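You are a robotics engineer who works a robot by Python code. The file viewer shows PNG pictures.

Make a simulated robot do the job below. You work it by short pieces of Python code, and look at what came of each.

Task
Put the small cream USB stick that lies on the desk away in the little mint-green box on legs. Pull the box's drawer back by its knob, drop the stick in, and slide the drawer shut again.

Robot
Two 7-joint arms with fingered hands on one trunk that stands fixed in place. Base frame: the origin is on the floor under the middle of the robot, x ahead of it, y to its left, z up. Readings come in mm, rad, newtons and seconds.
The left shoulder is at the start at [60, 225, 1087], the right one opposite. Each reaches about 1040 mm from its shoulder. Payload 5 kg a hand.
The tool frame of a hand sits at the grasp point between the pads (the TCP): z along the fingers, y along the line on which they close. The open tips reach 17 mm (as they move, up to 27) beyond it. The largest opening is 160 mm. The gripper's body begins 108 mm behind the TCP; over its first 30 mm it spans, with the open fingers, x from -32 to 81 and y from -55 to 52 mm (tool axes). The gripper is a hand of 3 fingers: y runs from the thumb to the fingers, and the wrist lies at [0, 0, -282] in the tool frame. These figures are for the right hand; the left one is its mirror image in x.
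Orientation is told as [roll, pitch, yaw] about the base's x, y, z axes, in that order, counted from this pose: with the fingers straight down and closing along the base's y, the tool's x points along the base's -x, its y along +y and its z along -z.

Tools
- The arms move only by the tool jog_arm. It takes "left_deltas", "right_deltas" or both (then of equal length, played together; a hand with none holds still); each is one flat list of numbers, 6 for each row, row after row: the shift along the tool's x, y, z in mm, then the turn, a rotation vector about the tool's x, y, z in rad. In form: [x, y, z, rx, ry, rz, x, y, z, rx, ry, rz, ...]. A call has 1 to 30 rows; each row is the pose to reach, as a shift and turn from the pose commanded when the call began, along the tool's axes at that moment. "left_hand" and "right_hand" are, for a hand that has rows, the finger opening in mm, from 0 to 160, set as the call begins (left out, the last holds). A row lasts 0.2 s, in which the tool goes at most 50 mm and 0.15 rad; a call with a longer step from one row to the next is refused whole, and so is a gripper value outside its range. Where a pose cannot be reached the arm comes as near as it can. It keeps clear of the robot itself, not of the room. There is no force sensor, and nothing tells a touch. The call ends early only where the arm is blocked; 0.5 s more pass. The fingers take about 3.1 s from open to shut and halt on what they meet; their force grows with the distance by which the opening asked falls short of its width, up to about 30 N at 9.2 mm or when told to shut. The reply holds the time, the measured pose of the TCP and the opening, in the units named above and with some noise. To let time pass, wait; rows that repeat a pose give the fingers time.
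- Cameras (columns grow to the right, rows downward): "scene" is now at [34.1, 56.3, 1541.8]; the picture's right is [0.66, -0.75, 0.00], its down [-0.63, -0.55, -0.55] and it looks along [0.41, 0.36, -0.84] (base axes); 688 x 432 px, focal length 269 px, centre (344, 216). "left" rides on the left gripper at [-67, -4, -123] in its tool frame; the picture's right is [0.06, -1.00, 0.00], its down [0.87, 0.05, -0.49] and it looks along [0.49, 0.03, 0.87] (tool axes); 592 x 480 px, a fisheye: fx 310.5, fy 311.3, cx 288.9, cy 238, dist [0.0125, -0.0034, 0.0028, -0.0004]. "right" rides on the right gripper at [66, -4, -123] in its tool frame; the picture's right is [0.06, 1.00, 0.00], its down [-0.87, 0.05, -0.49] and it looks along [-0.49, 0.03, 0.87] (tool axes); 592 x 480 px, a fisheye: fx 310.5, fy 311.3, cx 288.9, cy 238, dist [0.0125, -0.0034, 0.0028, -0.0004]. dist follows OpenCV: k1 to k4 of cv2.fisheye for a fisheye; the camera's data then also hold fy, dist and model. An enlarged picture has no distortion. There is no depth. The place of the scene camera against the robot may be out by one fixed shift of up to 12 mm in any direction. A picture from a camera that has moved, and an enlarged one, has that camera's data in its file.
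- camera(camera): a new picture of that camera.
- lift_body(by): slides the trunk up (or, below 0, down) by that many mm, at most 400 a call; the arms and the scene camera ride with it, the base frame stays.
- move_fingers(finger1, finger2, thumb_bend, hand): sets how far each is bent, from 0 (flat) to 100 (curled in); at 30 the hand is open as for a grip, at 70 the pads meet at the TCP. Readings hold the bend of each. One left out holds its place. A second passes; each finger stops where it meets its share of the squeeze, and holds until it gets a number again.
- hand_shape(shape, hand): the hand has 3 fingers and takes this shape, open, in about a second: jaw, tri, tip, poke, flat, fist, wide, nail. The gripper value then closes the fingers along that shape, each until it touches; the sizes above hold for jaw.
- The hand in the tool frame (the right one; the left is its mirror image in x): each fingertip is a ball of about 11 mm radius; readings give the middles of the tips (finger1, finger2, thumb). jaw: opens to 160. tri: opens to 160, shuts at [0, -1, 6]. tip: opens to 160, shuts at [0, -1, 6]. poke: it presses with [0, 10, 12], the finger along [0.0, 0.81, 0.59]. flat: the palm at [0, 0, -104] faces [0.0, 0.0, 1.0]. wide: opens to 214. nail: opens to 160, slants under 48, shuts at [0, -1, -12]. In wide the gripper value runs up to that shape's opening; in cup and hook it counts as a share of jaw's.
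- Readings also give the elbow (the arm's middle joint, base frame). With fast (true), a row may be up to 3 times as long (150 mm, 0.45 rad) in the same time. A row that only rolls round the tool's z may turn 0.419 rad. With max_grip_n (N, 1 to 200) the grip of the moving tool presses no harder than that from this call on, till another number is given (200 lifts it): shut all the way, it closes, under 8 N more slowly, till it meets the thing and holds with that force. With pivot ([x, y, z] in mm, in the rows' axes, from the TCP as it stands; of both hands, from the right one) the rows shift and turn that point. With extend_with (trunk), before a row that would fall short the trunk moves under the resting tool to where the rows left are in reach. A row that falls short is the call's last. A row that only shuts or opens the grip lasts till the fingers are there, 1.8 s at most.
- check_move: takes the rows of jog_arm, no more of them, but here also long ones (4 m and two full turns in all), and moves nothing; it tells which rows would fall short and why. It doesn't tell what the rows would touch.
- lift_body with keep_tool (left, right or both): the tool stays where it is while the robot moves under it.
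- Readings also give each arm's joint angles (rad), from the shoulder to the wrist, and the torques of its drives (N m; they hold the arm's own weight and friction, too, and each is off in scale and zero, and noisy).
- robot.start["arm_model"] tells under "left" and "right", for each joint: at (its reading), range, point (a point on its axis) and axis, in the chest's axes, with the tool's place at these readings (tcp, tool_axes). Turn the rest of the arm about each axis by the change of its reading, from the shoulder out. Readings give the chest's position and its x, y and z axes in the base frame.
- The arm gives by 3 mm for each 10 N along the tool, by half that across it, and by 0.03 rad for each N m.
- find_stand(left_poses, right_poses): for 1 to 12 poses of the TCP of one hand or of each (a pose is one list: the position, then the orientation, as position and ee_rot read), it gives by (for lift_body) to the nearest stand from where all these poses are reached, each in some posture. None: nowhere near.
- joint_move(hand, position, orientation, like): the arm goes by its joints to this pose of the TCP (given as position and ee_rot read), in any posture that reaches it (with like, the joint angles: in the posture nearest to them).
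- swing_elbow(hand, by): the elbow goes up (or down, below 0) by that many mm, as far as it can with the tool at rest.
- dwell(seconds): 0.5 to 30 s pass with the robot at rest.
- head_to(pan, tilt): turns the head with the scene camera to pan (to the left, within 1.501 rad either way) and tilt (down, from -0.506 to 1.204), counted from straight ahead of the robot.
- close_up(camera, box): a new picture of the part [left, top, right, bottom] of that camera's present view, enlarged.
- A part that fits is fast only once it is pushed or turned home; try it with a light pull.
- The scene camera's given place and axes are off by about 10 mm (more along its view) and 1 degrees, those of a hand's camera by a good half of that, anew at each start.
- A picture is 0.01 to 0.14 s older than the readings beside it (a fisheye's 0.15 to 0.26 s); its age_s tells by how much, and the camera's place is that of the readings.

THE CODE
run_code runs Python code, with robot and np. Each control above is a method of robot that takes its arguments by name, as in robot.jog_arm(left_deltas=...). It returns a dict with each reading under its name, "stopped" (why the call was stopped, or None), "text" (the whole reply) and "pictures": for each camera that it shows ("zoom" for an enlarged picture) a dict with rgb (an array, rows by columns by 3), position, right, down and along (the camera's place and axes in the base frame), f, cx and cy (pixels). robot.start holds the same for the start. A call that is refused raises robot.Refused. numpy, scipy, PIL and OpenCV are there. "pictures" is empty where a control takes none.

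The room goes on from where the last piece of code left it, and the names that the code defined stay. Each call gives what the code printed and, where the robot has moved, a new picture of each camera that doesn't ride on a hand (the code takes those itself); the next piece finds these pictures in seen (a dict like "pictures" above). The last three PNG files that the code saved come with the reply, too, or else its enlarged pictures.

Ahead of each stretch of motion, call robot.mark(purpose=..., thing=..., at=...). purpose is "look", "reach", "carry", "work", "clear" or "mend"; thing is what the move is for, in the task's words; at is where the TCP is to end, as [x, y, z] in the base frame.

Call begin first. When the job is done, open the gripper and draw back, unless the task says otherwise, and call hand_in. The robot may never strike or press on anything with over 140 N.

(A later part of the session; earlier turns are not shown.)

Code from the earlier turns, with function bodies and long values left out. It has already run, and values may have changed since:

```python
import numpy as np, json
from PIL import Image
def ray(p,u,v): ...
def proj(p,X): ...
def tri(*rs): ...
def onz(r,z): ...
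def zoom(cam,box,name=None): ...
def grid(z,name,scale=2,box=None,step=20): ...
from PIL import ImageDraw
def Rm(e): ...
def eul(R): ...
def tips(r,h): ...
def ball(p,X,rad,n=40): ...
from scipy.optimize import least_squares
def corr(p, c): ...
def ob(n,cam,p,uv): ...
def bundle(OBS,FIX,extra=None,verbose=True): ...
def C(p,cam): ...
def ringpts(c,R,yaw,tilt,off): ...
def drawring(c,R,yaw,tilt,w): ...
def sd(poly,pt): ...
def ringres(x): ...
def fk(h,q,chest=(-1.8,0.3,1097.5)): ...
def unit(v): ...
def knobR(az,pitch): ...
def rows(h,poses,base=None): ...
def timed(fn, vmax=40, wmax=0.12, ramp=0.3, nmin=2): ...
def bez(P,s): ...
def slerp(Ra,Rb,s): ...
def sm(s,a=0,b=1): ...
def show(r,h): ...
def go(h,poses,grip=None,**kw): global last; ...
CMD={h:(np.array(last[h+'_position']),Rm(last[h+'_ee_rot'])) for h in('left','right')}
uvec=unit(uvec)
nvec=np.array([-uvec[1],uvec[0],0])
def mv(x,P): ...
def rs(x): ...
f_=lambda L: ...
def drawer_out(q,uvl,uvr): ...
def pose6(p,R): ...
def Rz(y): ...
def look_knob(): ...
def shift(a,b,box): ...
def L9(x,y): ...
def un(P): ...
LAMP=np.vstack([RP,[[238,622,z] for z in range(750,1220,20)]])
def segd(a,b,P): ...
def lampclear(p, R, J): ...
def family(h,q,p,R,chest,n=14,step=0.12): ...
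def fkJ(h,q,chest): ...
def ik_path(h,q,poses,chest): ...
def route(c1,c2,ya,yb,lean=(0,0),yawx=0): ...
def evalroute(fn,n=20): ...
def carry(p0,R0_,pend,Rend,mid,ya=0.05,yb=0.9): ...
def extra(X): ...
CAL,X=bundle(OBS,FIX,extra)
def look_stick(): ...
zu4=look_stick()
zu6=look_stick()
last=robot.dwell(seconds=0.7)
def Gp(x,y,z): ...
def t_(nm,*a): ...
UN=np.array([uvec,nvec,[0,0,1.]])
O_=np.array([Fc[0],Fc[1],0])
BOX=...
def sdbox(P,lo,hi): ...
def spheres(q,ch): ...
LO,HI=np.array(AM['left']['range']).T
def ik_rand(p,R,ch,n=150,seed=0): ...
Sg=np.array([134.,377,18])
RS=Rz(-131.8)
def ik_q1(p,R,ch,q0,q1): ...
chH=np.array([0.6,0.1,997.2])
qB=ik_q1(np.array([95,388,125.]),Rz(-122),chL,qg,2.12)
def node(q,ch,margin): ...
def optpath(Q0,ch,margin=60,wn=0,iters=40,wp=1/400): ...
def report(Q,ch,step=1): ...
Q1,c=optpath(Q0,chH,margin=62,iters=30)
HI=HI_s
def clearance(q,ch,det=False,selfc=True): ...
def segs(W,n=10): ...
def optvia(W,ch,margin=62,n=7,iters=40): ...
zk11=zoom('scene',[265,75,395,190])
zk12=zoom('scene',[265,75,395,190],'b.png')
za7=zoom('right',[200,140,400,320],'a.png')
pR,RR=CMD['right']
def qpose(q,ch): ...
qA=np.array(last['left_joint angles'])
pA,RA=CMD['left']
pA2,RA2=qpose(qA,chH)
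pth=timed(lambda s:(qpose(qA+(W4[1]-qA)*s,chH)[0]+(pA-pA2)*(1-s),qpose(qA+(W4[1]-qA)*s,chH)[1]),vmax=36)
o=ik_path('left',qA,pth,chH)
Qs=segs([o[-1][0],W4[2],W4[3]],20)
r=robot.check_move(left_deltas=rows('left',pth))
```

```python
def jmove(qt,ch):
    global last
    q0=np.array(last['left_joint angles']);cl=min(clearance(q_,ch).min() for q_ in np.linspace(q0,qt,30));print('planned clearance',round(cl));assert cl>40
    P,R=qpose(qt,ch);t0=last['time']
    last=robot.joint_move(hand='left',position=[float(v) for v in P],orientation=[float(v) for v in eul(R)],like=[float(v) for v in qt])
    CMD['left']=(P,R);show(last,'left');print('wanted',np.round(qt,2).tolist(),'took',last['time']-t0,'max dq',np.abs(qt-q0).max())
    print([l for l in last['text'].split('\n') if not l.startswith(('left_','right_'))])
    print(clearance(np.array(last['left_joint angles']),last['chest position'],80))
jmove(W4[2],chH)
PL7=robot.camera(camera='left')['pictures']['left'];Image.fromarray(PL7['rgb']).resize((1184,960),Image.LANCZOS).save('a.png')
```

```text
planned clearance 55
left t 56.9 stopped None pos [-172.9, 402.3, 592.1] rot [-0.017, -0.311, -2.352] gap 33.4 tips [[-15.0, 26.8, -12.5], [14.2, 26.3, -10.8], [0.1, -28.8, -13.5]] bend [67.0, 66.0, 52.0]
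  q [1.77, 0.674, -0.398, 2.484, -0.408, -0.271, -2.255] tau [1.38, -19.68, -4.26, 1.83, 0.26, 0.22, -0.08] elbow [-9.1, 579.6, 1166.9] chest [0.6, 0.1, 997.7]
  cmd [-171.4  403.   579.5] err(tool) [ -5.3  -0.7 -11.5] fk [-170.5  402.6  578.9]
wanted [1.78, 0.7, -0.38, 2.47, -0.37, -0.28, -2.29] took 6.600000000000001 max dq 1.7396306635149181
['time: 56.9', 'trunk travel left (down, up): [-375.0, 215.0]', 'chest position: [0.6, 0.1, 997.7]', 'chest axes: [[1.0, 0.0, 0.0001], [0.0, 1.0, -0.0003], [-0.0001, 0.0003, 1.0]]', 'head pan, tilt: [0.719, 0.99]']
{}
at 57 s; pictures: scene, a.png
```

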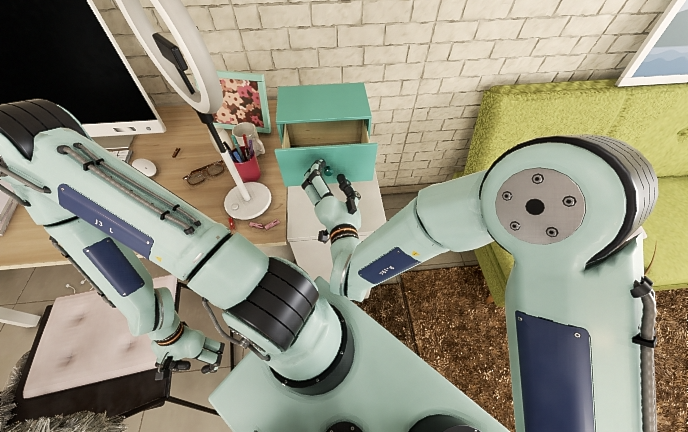

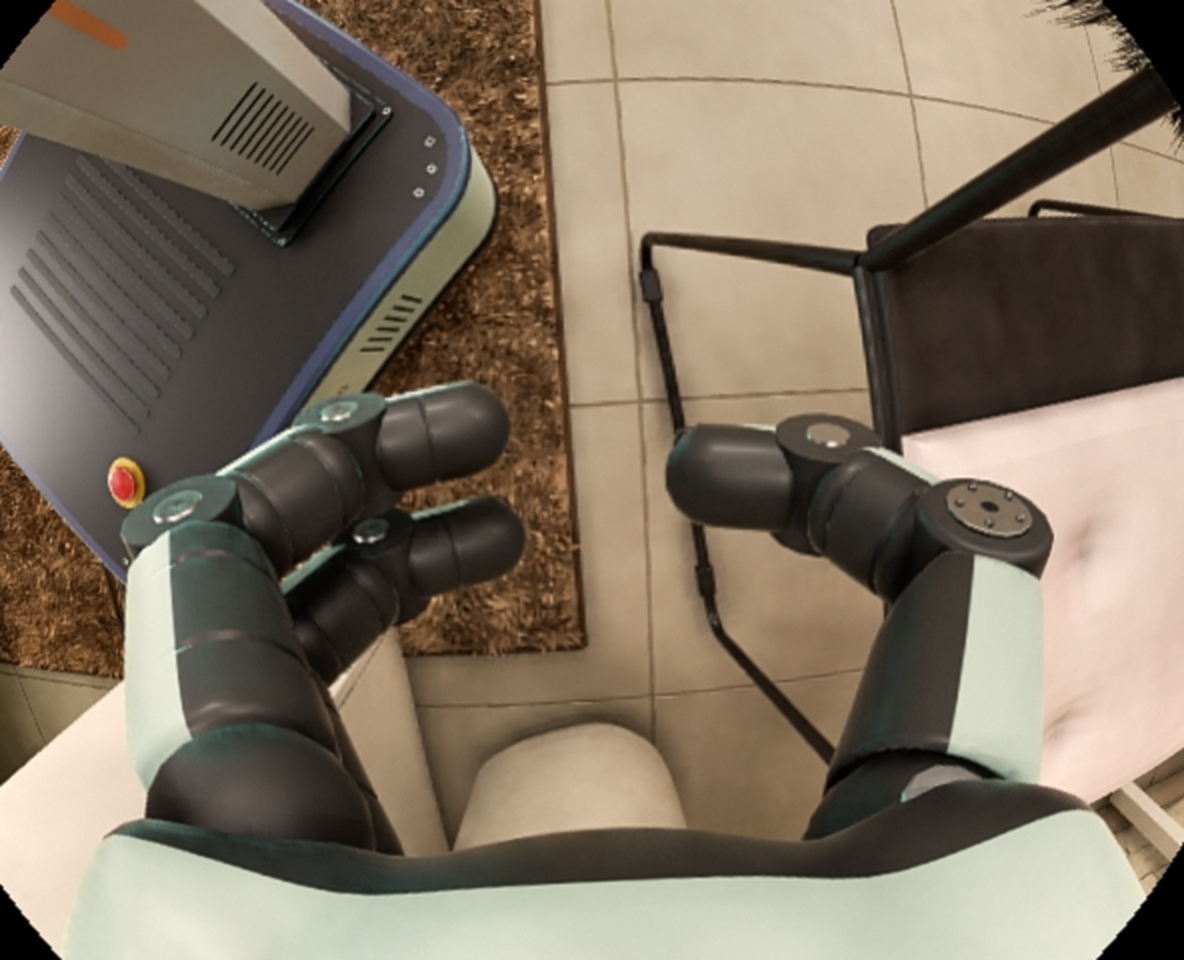

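```python
def jmove(qt,ch):
    global last
    q0=np.array(last['left_joint angles']);cl=min(clearance(q_,ch).min() for q_ in np.linspace(q0,qt,30));print('planned clearance',round(cl));assert cl>40
    P,R=qpose(qt,ch);t0=last['time']
    last=robot.joint_move(hand='left',position=[float(v) for v in P-[0,0,11]],orientation=[float(v) for v in eul(R)],like=[float(v) for v in qt])
    CMD['left']=(np.array(last['left_position']),R);show(last,'left');print('wanted',P,np.round(qt,2).tolist(),'took',last['time']-t0,'max dq',np.abs(qt-q0).max())
    print(clearance(np.array(last['left_joint angles']),last['chest position'],80))
jmove(qB,chH)
PL8=robot.camera(camera='left')['pictures']['left'];Image.fromarray(PL8['rgb']).resize((1184,960),Image.LANCZOS).save('a.png')
q_=np.array(last['left_joint angles']);print([round(clearance(q_,chH-[0,0,d]).min()) for d in range(0,201,25)])
```

```text
planned clearance 60
left t 60.7 stopped None pos [95.6, 387.4, 324.4] rot [-0.001, 0.005, -2.13] gap 33.4 tips [[-15.0, 26.8, -12.5], [14.2, 26.3, -10.8], [0.1, -28.8, -13.5]] bend [66.0, 66.0, 52.0]
  q [1.997, 1.538, 0.44, 2.168, 0.644, -1.087, -2.583] tau [0.88, -16.42, 3.18, 6.63, 0.0, -0.11, -0.05] elbow [-88.1, 565.8, 838.1] chest [0.9, 1.3, 997.7]
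  cmd [ 95.6 387.4 324.4] err(tool) [0. 0. 0.] fk [ 95.9 388.8 314.6]
wanted [ 95. 388. 325.] [2.12, 1.6, 0.53, 2.17, 0.71, -1.15, -2.74] took 3.8000000000000043 max dq 1.1147011823401265
{'desk': (36, 'fore'), 'cab': (66, 'wrist')}
[37, 37, 26, 17, 15, 15, 16, 24, 36]
at 61 s; pictures: scene, a.png
```

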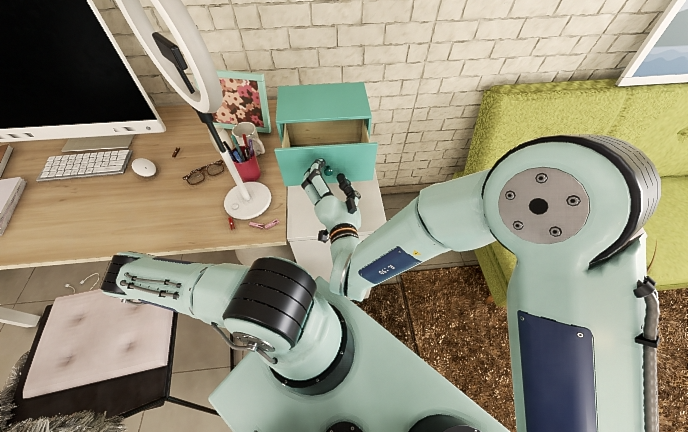

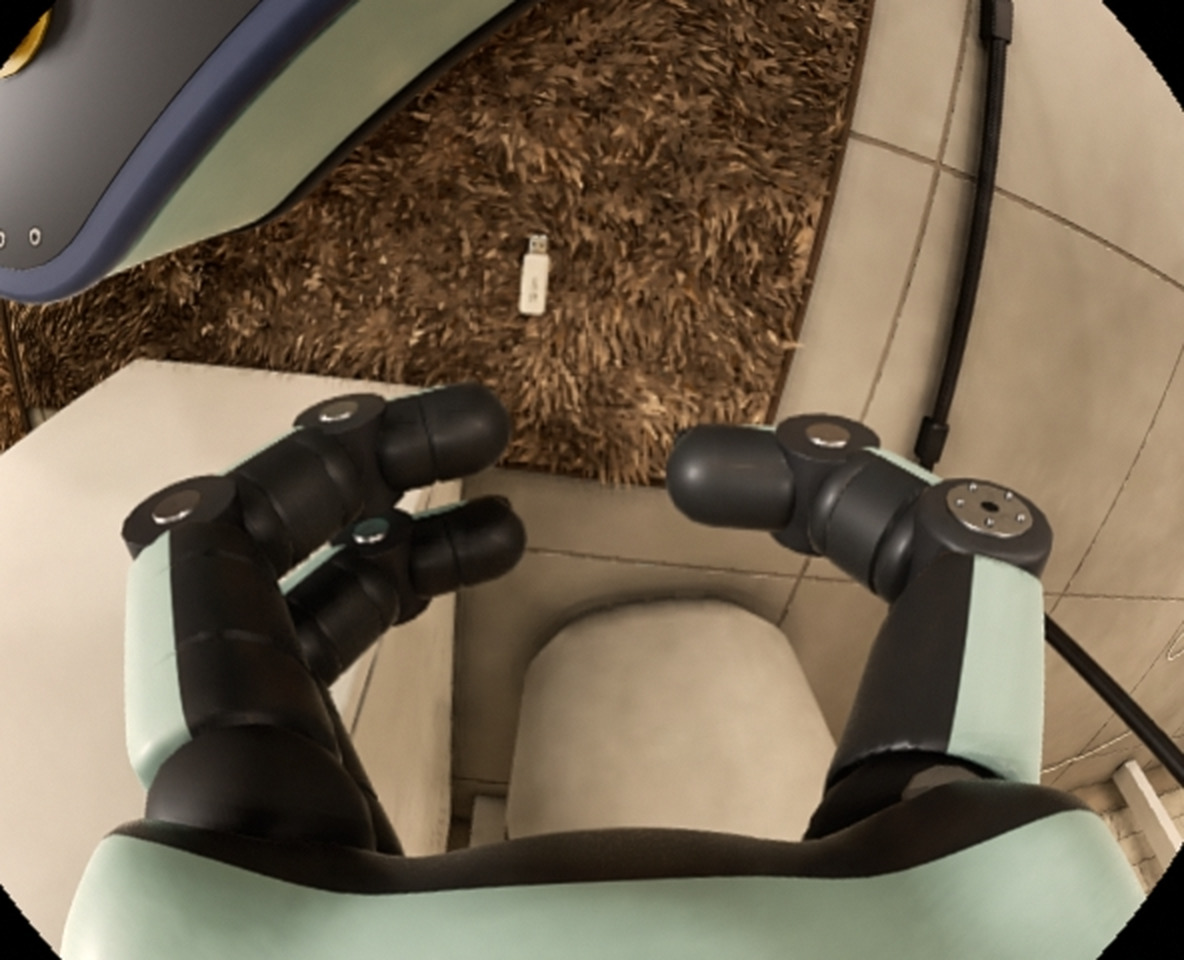

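```python
q_=np.array(last['left_joint angles']);chH=np.array(last['chest position'])
ze=zoom('scene',[80,215,330,372]);qz=C(ze,'scene')
im=Image.fromarray(ze['rgb']).resize((1376,864),Image.LANCZOS);d_=ImageDraw.Draw(im)
S_,lab,p,R,J=spheres(q_,chH)
for s_,l in zip(S_,lab):
    if l in('elbow','upper','fore'): d_.line([tuple(2*np.array(x)) for x in ball(qz,s_[:3],s_[3])],fill={'elbow':'red','upper':'yellow','fore':'blue'}[l])
d_.line([tuple(2*proj(qz,O_+u*uvec-220*nvec+[0,0,747])) for u in(-800,-140)],fill='lime')
im.save('a.png')
print('elbow un',un(J[3]),'fore',un(J[4]))
for tgt,yaw in(([95,388,275],-122),([115,383,275],-128),([100,370,275],-128)):
    ps=[(p*(1-s)+np.array(tgt)*s,slerp(R,Rz(yaw),s)) for s in np.linspace(0.2,1,5)]
    qq,JJ=ik_path('left',q_,ps,chH)[-1];print(tgt,np.round(qq,2).tolist(),un(JJ[3]),[round(clearance(qq,chH-[0,0,d]).min()) for d in range(0,201,25)])
ps=[(p-[0,0,200])*(1-s)+Sg*s for s in np.linspace(0.1,1,10)]
o=ik_path('left',q_,[(a,slerp(R,RS,s)) for a,s in zip(ps,np.linspace(0.1,1,10))],chH-[0,0,200])
for qq,JJ in o[::3]: print(np.round(qq,2).tolist(),un(JJ[3]),clearance(qq,chH-[0,0,200],70))
zs_=zoom('left',[240,105,295,170],'b.png')
```

```text
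elbow un [-465.  -315.7  848.2] fore [-396.1 -305.8  750.9]
[95, 388, 275] [1.98, 1.63, 0.42, 2.02, 0.6, -1.01, -2.62] [-450.5 -320.4  814.5] [37, 26, 19, 18, 18, 22, 30, 44, 60]
[115, 383, 275] [1.91, 1.63, 0.41, 2.02, 0.62, -1.03, -2.66] [-437.  -296.1  810.1] [15, 2, -5, -6, -6, 0, 12, 28, 41]
[100, 370, 275] [1.95, 1.65, 0.39, 2.04, 0.58, -1.05, -2.65] [-442.3 -311.8  806.3] [26, 15, 10, 10, 10, 16, 27, 42, 55]
[1.98, 1.56, 0.43, 2.14, 0.64, -1.08, -2.6] [-459.7 -312.3  639.5] {'desk': (37, 'elbow'), 'cab': (63, 'wrist')}
[1.93, 1.62, 0.42, 2.04, 0.63, -1.04, -2.64] [-442.5 -302.2  614.5] {'desk': (45, 'upper'), 'cab': (53, 'wrist')}
[1.88, 1.68, 0.41, 1.94, 0.62, -1.0, -2.69] [-423.4 -292.8  591. ] {'desk': (49, 'upper'), 'cab': (43, 'wrist')}
[1.83, 1.74, 0.39, 1.83, 0.61, -0.95, -2.73] [-402.1 -284.2  568.7] {'desk': (56, 'upper'), 'cab': (33, 'wrist')}
at 61 s; pictures: a.png, b.png
```

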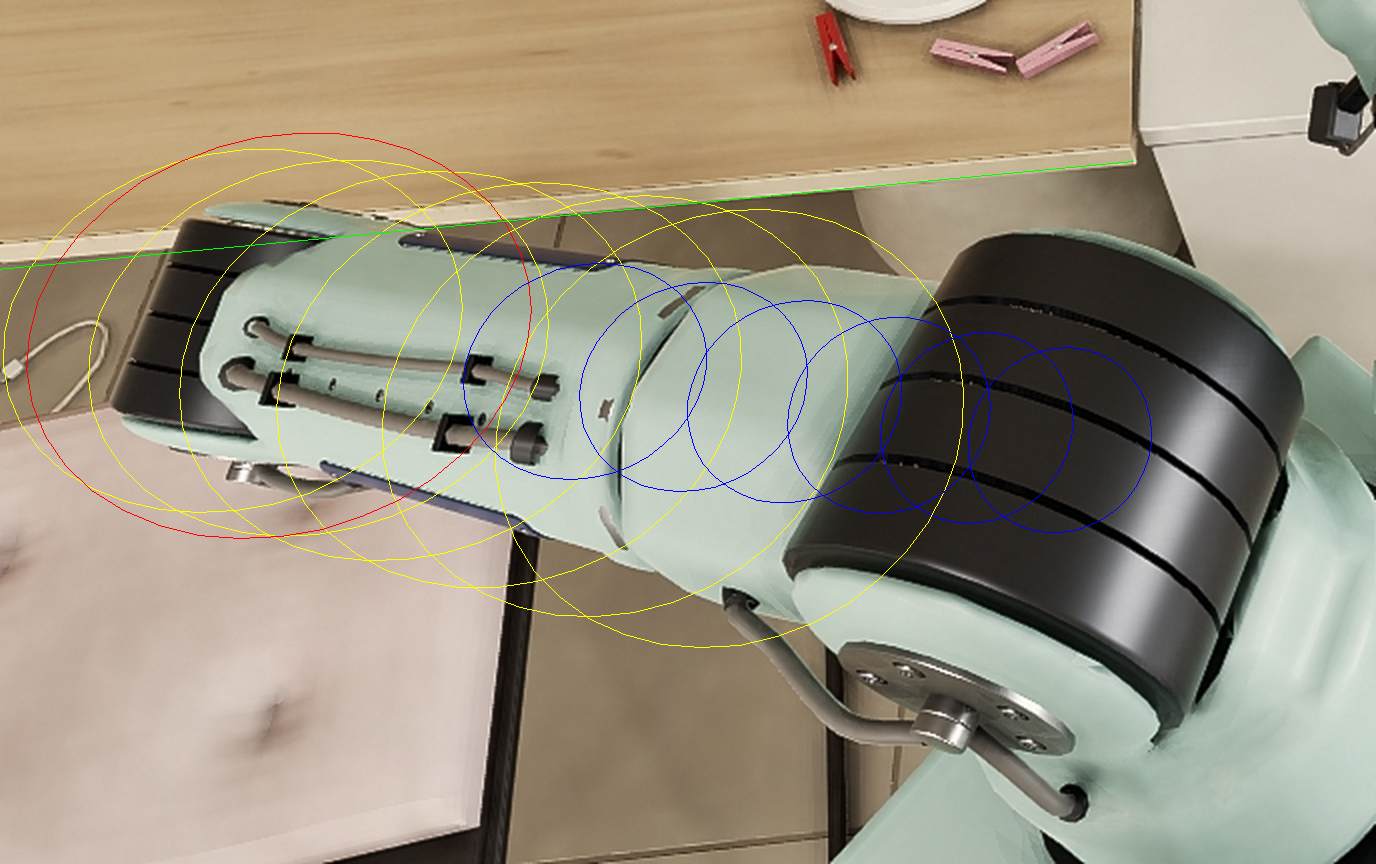

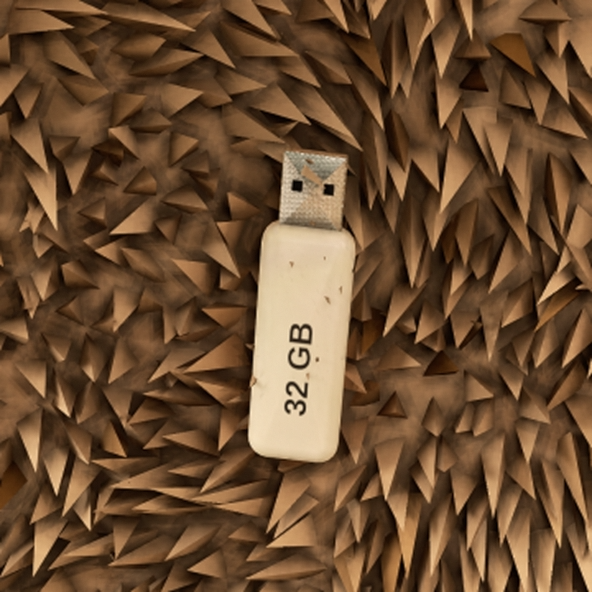

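```python
zu10=zs_;P8=(np.array(last['left_position']),Rm(last['left_ee_rot']))
last=robot.lift_body(by=-200,keep_tool='right')
CMD['left']=(np.array(last['left_position']),CMD['left'][1]);show(last,'left');show(last,'right')
chL=np.array(last['chest position']);print(clearance(np.array(last['left_joint angles']),chL,80))
PL9=robot.camera(camera='left')['pictures']['left'];Image.fromarray(PL9['rgb']).resize((1184,960),Image.LANCZOS).save('a.png')
u_,v_=proj(C(PL9,'left'),[131,373,15]);zu11=zoom('left',[int(u_-50),int(v_-50),int(u_+50),int(v_+50)],'b.png')
za8=zoom('right',[200,140,400,320],'c.png');print('knob in hand',shift(za7,za8,(215,190,365,335)))
```

```text
left t 64.4 stopped None pos [95.2, 387.9, 124.9] rot [-0.001, 0.005, -2.13] gap 33.4 tips [[-15.0, 26.8, -12.5], [14.2, 26.3, -10.8], [0.1, -28.8, -13.5]] bend [66.0, 66.0, 52.0]
  q [1.997, 1.541, 0.44, 2.162, 0.641, -1.082, -2.587] tau [0.55, -16.64, 3.24, 5.82, 0.17, -0.15, -0.03] elbow [-93.5, 564.6, 637.7] chest [-0.3, 0.4, 798.2]
  cmd [ 95.2 387.9 124.9] err(tool) [0. 0. 0.] fk [ 95.3 388.4 113.2]
right t 64.4 stopped None pos [375.1, 380.4, 922.5] rot [1.428, -0.882, -0.59] gap 49.7 tips [[15.2, 35.3, 5.6], [-14.7, 35.6, 5.9], [-0.3, -36.5, 4.8]] bend [58.0, 58.0, 58.0]
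  q [-0.981, 0.62, 0.34, 2.119, 0.906, -1.098, -1.258] tau [-3.88, -20.09, 2.44, -7.68, -1.02, -1.25, 0.54] elbow [196.4, -113.3, 1152.2] chest [-0.3, 0.4, 798.2]
  cmd [374.9 379.  920.6] err(tool) [-1.1  1.8  1.1] fk [375.2 380.5 911.2]
{'desk': (37, 'elbow'), 'cab': (68, 'wrist')}
knob in hand (-0.5, -3.75, 0.98)
at 64 s; pictures: scene, a.png, b.png, c.png
```

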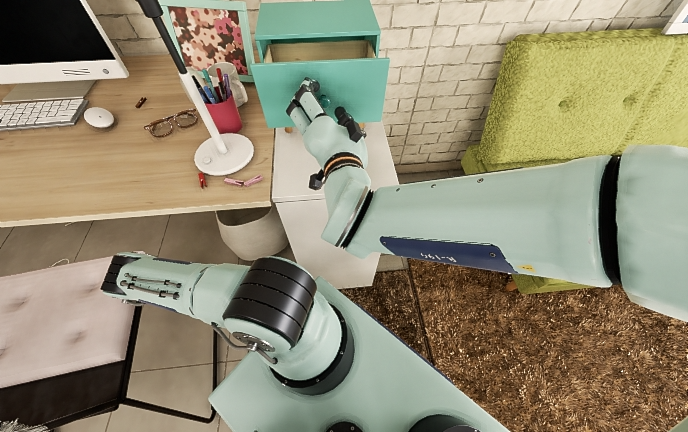

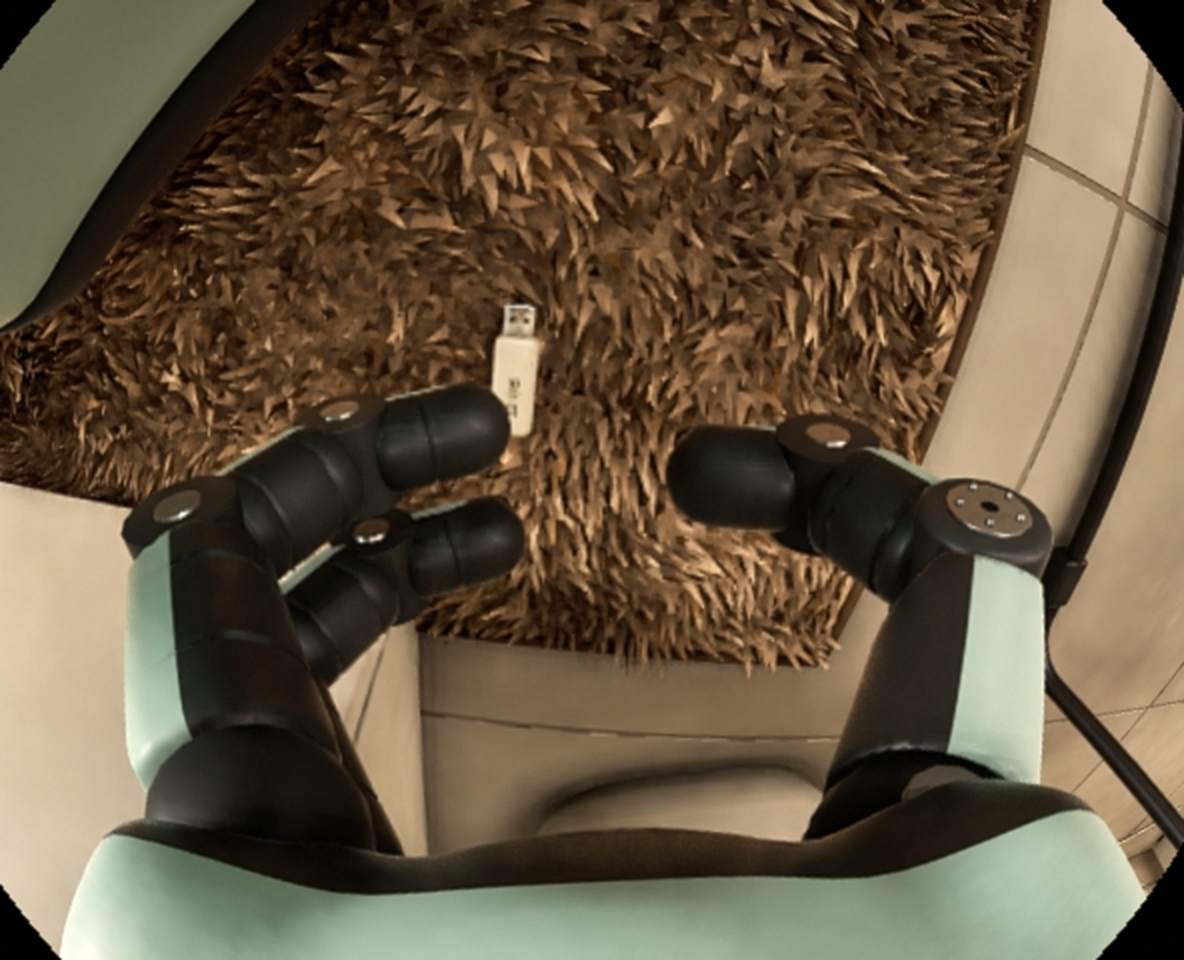

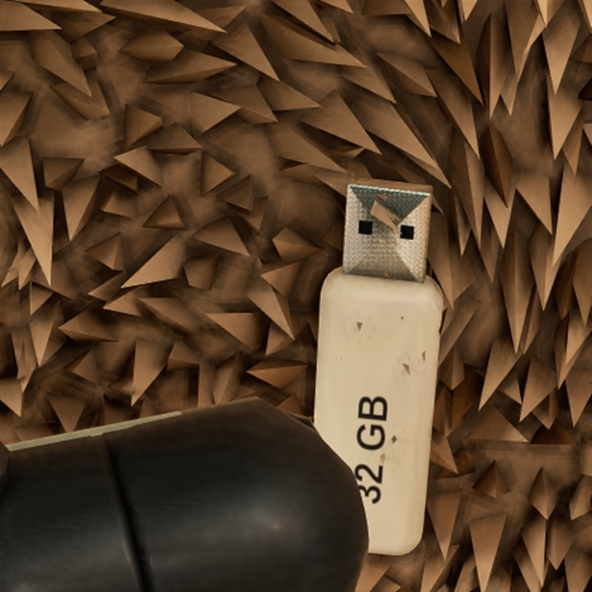

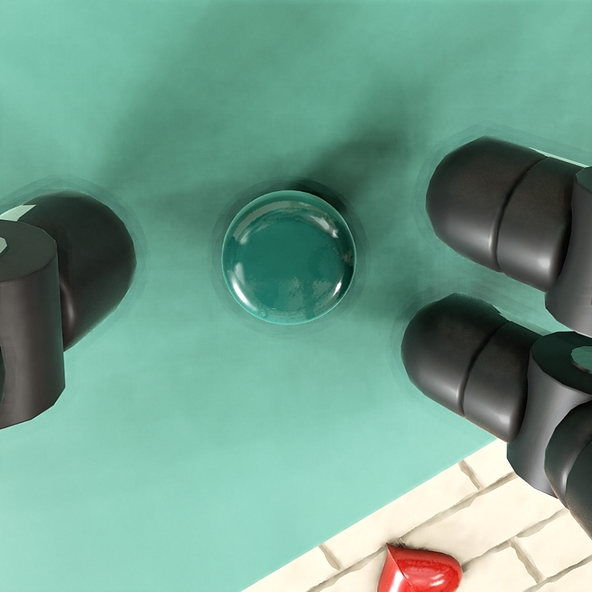

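```python
def toolcam(z):
    # the enlarged picture's camera in the left tool frame (free of reading noise)
    q={k:v for k,v in z.items() if k!='rgb'}
    q['position']=np.array([-67.,-4,-123]);q['right']=unit([0.061,-0.998,0]);q['down']=unit([0.869,0.053,-0.491]);q['along']=unit(np.cross(q['right'],q['down']))
    return corr(q,CAL['left'])
def stick_tool(z,holes,txt,end,Lref=None,zt=None):
    q=toolcam(z)
    def pts_(h): return onz(ray(q,*holes),h+2),onz(ray(q,*txt),h),onz(ray(q,*end),h+2)
    if zt is None:
        zt=least_squares(lambda h:[np.linalg.norm((pts_(h[0])[0]-pts_(h[0])[1])[:2])-Lref[0],np.linalg.norm((pts_(h[0])[0]-pts_(h[0])[2])[:2])-Lref[1]],[20.]).x[0]
    a,b,c=pts_(zt);return zt,a,b,c
for zt in(-5,-7,-9):
    _,a,b,c=stick_tool(zu6,(503/2,365/2),(534/2,843/2),(540/2,1050/2),zt=zt);Lr=(np.linalg.norm((a-b)[:2]),np.linalg.norm((a-c)[:2]))
    r4=stick_tool(zu4,(476/2,230/2),(503/2,659/2),(515/2,850/2),Lr)[0]
    r10=stick_tool(zu10,(313,187),(299,369),(290,460),Lr);r11=stick_tool(zu11,(386,230),(372,450),(365,553),Lr)
    print('ref top',zt,'L',np.round(Lr,1),'ref centre',(a+c)/2,'| zu4 drop',round(r4-zt,1),'(24.5) | contact z from far',round(324.4-(r10[0]-zt),1),'near',round(124.9-(r11[0]-zt),1))
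    Pt,Rt=np.array(last['left_position']),Rm(last['left_ee_rot'])
    h,e=Pt+Rt@r11[1],Pt+Rt@r11[3];print('   holes',h,'end',e,'heading',np.degrees(np.arctan2(*(h-e)[1::-1])))
    h,e=P8[0]+P8[1]@r10[1],P8[0]+P8[1]@r10[3];print('   holes',h,'end',e,'heading',np.degrees(np.arctan2(*(h-e)[1::-1])))
```

```text
ref top -5 L [34.2 53.6] ref centre [ 1.7 -0.6 -3. ] | zu4 drop 26.5 (24.5) | contact z from far -1.1 near 4.8
   holes [115.9 370.2   7.7] end [151.9 409.7   8. ] heading -132.28487936492985
   holes [117.9 365.6   1.8] end [154.2 404.7   2.1] heading -132.8505567964915
ref top -7 L [33.6 52.8] ref centre [ 0.6 -0.6 -5. ] | zu4 drop 26.1 (24.5) | contact z from far 3.9 near 6.6
   holes [115.1 369.5  11.6] end [150.5 408.5  11.8] heading -132.28487936492985
   holes [117.  365.    8.8] end [152.7 403.6   9. ] heading -132.8505567964915
ref top -9 L [33.1 52. ] ref centre [-0.5 -0.6 -7. ] | zu4 drop 25.7 (24.5) | contact z from far 8.8 near 8.5
   holes [114.2 368.9  15.4] end [149.  407.3  15.6] heading -132.2848793649298
   holes [116.  364.4  15.8] end [151.3 402.4  16. ] heading -132.8505567964915
at 64 s; pictures: none, as the robot has not moved
```

```python
print('cab corner',onz(ray(C(PL9,'left'),416/2,622/2),0),un(onz(ray(C(PL9,'left'),416/2,622/2),0)))
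RS=Rz(-132.3);pe=np.array([130.8,389.8,29.]);p0,Ra=CMD['left']
path=timed(lambda s:(bez([p0,[pe[0],pe[1],75],pe],s),slerp(Ra,RS,sm(s,0,0.85))),vmax=22)
o=ik_path('left',last['left_joint angles'],path+[(pe-[0,0,23],RS)],chL);print(len(path),np.round(o[-1][0],2).tolist(),clearance(o[-1][0],chL,70))
r=robot.check_move(left_deltas=rows('left',path+[(pe-[0,0,24],RS)]));print(r['text'])
if 'every row is in reach' in r['text']:
    robot.mark(purpose='mend',thing='the cream USB stick, picked up from the rug',at=[130.8,389.8,8.5])
    go('left',path+[path[-1]]);zu12=look_stick()
```

```text
cab corner [274.9 470.8   0. ] [-134.6 -131.5    0. ]
7 [1.82, 1.74, 0.39, 1.77, 0.61, -0.89, -2.78] {'desk': (55, 'upper'), 'cab': (32, 'wrist')}
every row is in reach
left fingertips at the last pose, as now bent (base frame): [[141.0, 361.0, 6.0], [161.0, 383.0, 5.0], [109.0, 409.0, 7.0]]
left t 66.5 stopped None pos [130.5, 390.7, 27.3] rot [-0.001, -0.001, -2.308] gap 33.4 tips [[-15.0, 26.8, -12.5], [14.2, 26.3, -10.8], [0.1, -28.8, -13.5]] bend [66.0, 66.0, 52.0]
  q [1.689, 1.656, 0.283, 1.84, 0.55, -0.864, -2.553] tau [-0.37, -16.75, 2.66, 5.1, -0.04, -0.17, -0.05] elbow [21.3, 573.4, 584.5] chest [0.4, -0.1, 798.6]
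  cmd [130.8 389.8  29. ] err(tool) [ 0.5 -0.8  1.7] fk [131.4 390.7  17.4]
at 66 s; pictures: scene, b.png
```

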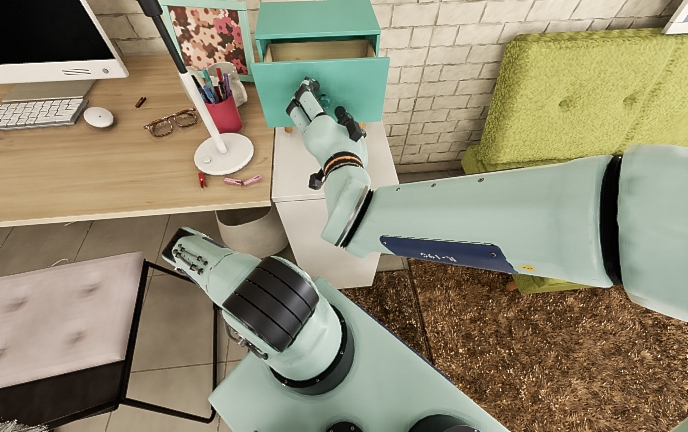

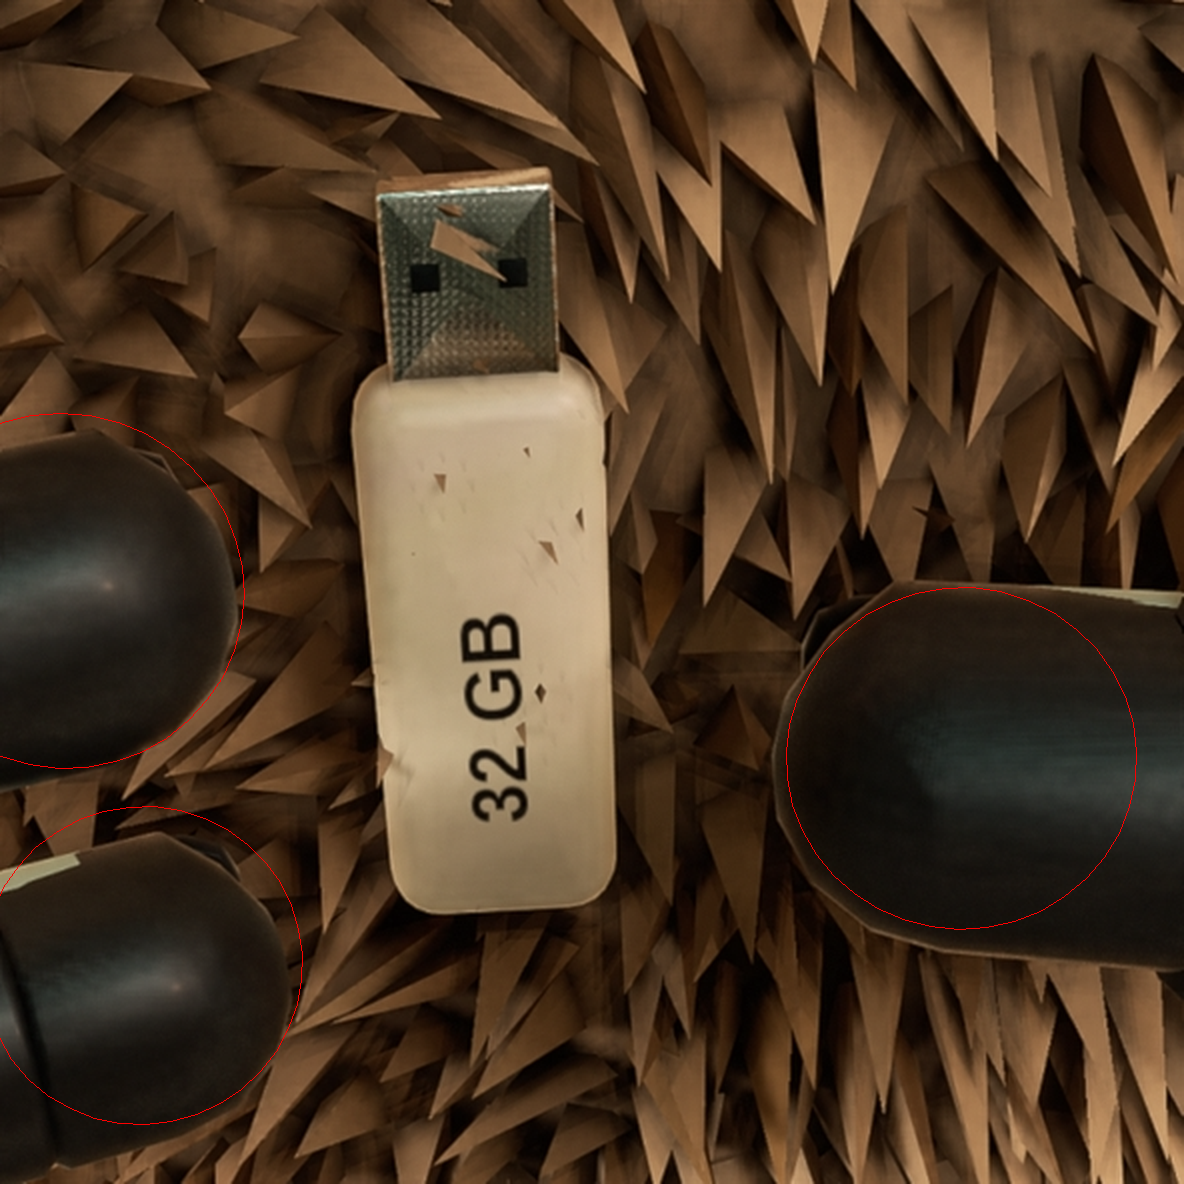

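```python
q_=np.array(last['left_joint angles']);print(clearance(q_,chL,70),un(fkJ('left',q_,chL)[2][3]))
_,a0,b0,c0=stick_tool(zu6,(503/2,365/2),(534/2,843/2),(540/2,1050/2),zt=-9);Lr=(np.linalg.norm((a0-b0)[:2]),np.linalg.norm((a0-c0)[:2]))
zt,a,b,c=stick_tool(zu12,(468/2,275/2),(496/2,717/2),(503/2,911/2),Lr)
print('drop',zt+9,'centre',(a+c)/2,'ref',(a0+c0)/2,'angle',np.degrees(np.arctan2((c-a)[1],(c-a)[0])),np.degrees(np.arctan2((c0-a0)[1],(c0-a0)[0])))
```

```text
{'desk': (9, 'upper'), 'cab': (32, 'wrist'), 'deskstuff': (58, 'upper')} [-385.3 -234.   594.7]
drop 17.98195889711213 centre [-1.   1.6 11. ] ref [-0.5 -0.6 -7. ] angle 0.754085833044855 0.42345120718163304
at 66 s; pictures: none, as the robot has not moved
```

```python
ze=zoom('scene',[110,180,330,320]);qz=C(ze,'scene')
im=Image.fromarray(ze['rgb']).resize((1376,864),Image.LANCZOS);d_=ImageDraw.Draw(im)
S_,lab,p,R,J=spheres(q_,chL)
for s_,l in zip(S_,lab):
    if l in('upper',): d_.line([tuple(2*np.array(x)) for x in ball(qz,s_[:3],50)],fill='yellow');print(un(s_[:3]))
for z,col in((747,'lime'),(728,'red'),(715,'blue')): d_.line([tuple(2*proj(qz,O_+u*uvec-220*nvec+[0,0,z])) for u in(-800,-140)],fill=col)
im.save('a.png')
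for k,qq,JJ in family('left',q_,p,R,chL,n=4,step=0.1): print(k,np.round(qq,2).tolist(),JJ[3],clearance(qq,chL,60))
```

```text
[-202.8 -390.1  747.1]
[-238.5 -361.9  726.1]
[-274.1 -333.7  705.2]
[-309.7 -305.5  684.2]
[-345.3 -277.4  663.3]
[-380.9 -249.2  642.4]
-4 [1.51, 1.62, 0.13, 1.84, 0.43, -0.8, -2.26] [ 90.5 579.5 607. ] {'desk': (-25, 'upper'), 'cab': (32, 'wrist'), 'deskstuff': (19, 'upper')}
-3 [1.55, 1.62, 0.17, 1.84, 0.46, -0.81, -2.34] [ 74.2 579.4 604.8] {'desk': (-20, 'upper'), 'cab': (32, 'wrist'), 'deskstuff': (26, 'upper')}
-2 [1.6, 1.63, 0.21, 1.84, 0.49, -0.83, -2.41] [ 57.4 577.9 601.6] {'desk': (-11, 'upper'), 'cab': (32, 'wrist'), 'deskstuff': (34, 'upper')}
-1 [1.64, 1.64, 0.24, 1.84, 0.52, -0.84, -2.48] [ 40.7 575.8 598.7] {'desk': (-2, 'upper'), 'cab': (32, 'wrist'), 'deskstuff': (45, 'upper')}
1 [1.74, 1.67, 0.32, 1.84, 0.58, -0.88, -2.62] [  6.8 567.8 591.1] {'desk': (20, 'upper'), 'cab': (32, 'wrist')}
2 [1.78, 1.69, 0.36, 1.84, 0.6, -0.91, -2.69] [-10.2 561.8 586.3] {'desk': (33, 'upper'), 'cab': (32, 'wrist')}
3 [1.83, 1.71, 0.4, 1.84, 0.62, -0.93, -2.76] [-27.  554.8 581.4] {'desk': (48, 'upper'), 'cab': (32, 'wrist')}
4 [1.88, 1.73, 0.44, 1.84, 0.64, -0.96, -2.83] [-43.5 546.5 576.2] {'cab': (32, 'wrist')}
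at 66 s; pictures: a.png
```

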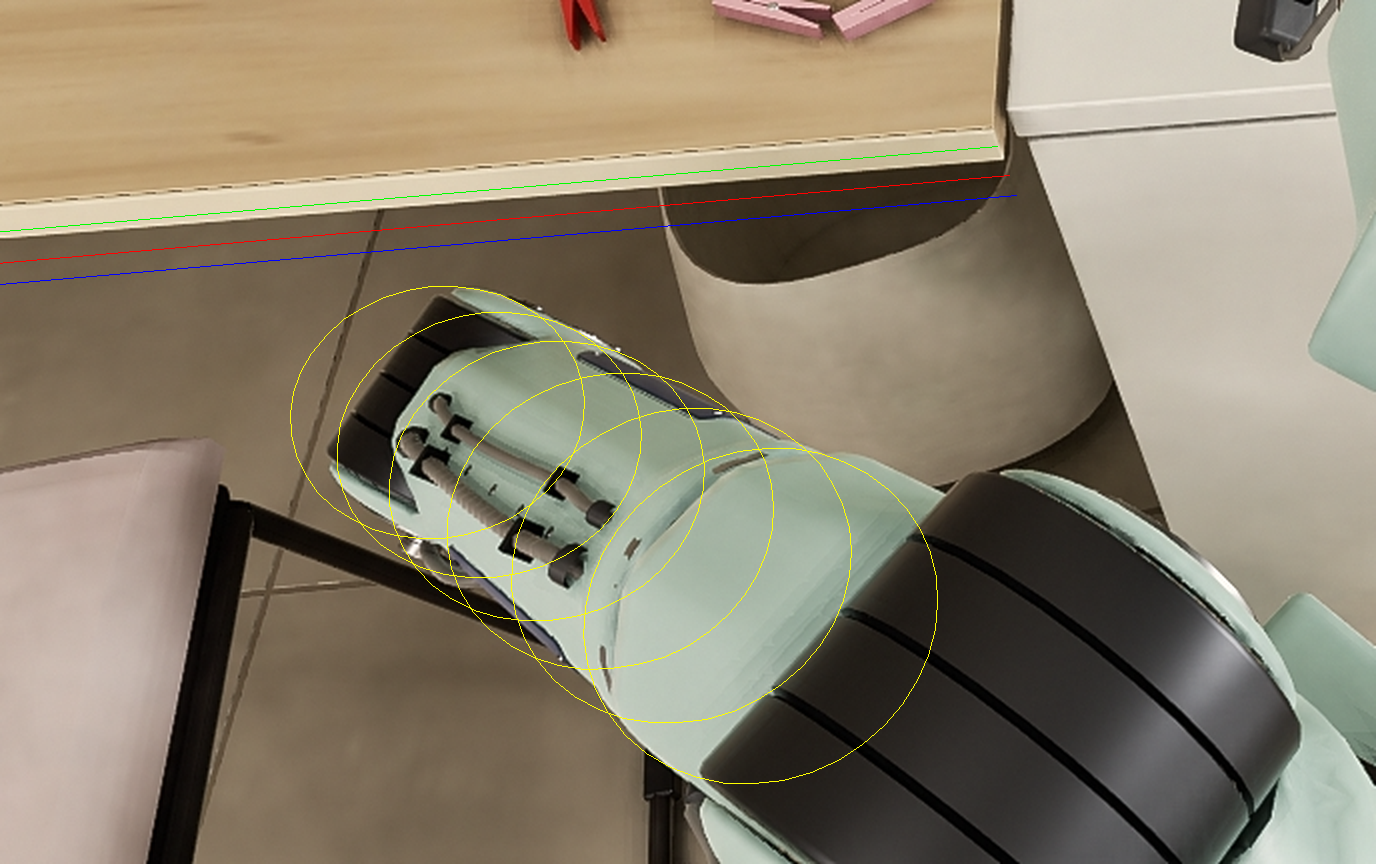

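```python
BOX['desk']=([-1600,-216,724],[-140,450,750])
p0,Ra=CMD['left'];dl=Ra@np.array([-0.5,2.0,0])
go('left',[(p0+dl*s-[0,0,d],RS) for s,d in((0.6,3.5),(1,9.5),(1,15),(1,19),(1,21.3),(1,21.3))])
zu13=look_stick();print(clearance(np.array(last['left_joint angles']),chL,70))
```

```text
left t 68.1 stopped None pos [131.8, 387.9, 8.5] rot [0.001, -0.001, -2.308] gap 33.9 tips [[-15.0, 26.8, -12.5], [14.6, 26.9, -11.9], [-0.3, -29.4, -13.7]] bend [67.0, 67.0, 52.0]
  q [1.672, 1.693, 0.271, 1.778, 0.534, -0.831, -2.552] tau [-0.22, -15.98, 1.55, 3.93, 0.17, 0.03, -0.15] elbow [33.0, 564.6, 570.3] chest [0.4, -0.3, 798.6]
  cmd [131.9 388.1   7.7] err(tool) [-0.2  0.  -0.8] fk [133.1 388.   -1. ]
{'desk': (26, 'upper'), 'cab': (31, 'wrist'), 'deskstuff': (66, 'upper')}
at 68 s; pictures: scene, b.png
```

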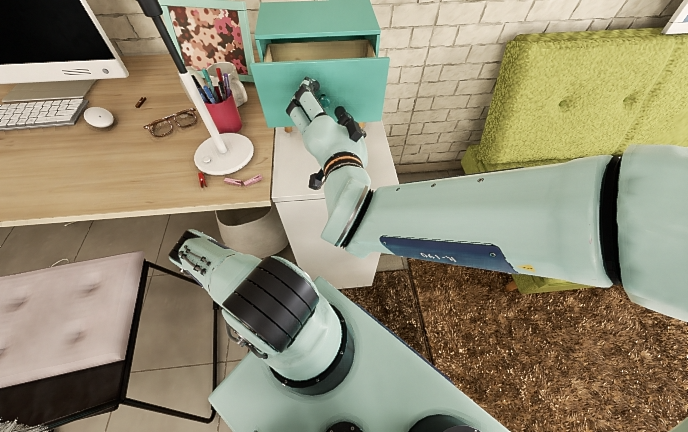

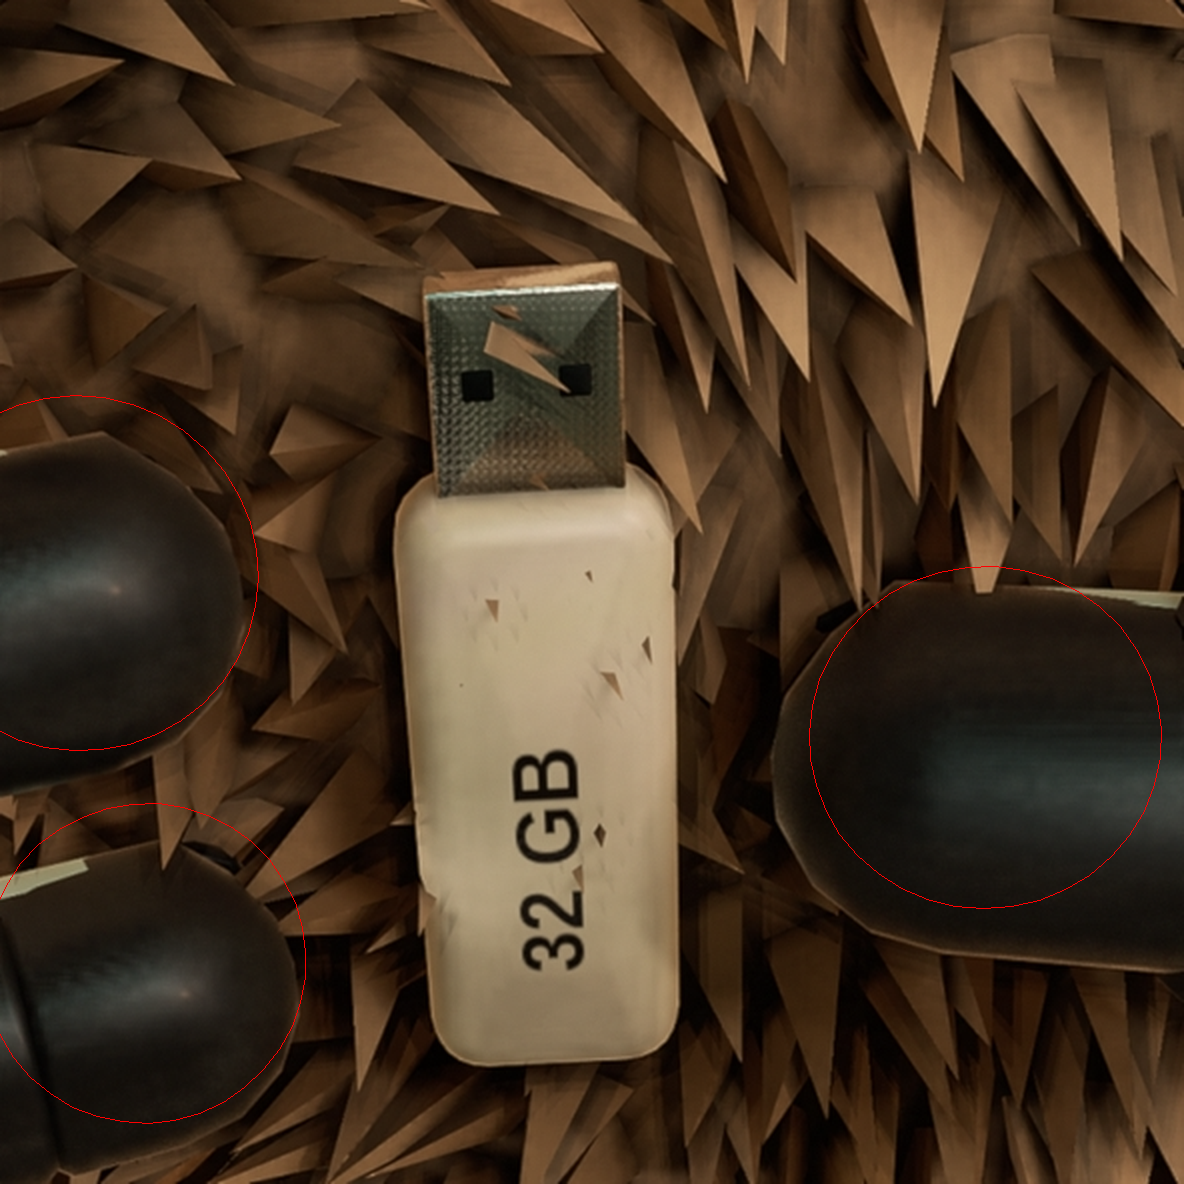

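```python
p0,Ra=CMD['left']
go('left',[(p0-[0,0,1.2],RS)]*8,grip=0,max_grip_n=22)
zu14=look_stick()
```

```text
left t 69.8 stopped None pos [133.2, 386.3, 8.5] rot [0.002, 0.002, -2.306] gap 13.7 tips [[-15.3, 15.2, -12.9], [14.2, 15.6, -12.9], [-0.4, -19.1, -13.9]] bend [73.0, 73.0, 57.0]
  q [1.669, 1.696, 0.271, 1.775, 0.536, -0.831, -2.55] tau [-0.11, -16.27, 1.18, 3.17, 0.29, -0.36, -0.12] elbow [31.9, 564.0, 569.0] chest [0.4, -0.3, 798.6]
  cmd [131.9 388.1   6.5] err(tool) [-0.5  2.1 -2. ] fk [134. 387.  -2.]
at 70 s; pictures: scene, b.png
```

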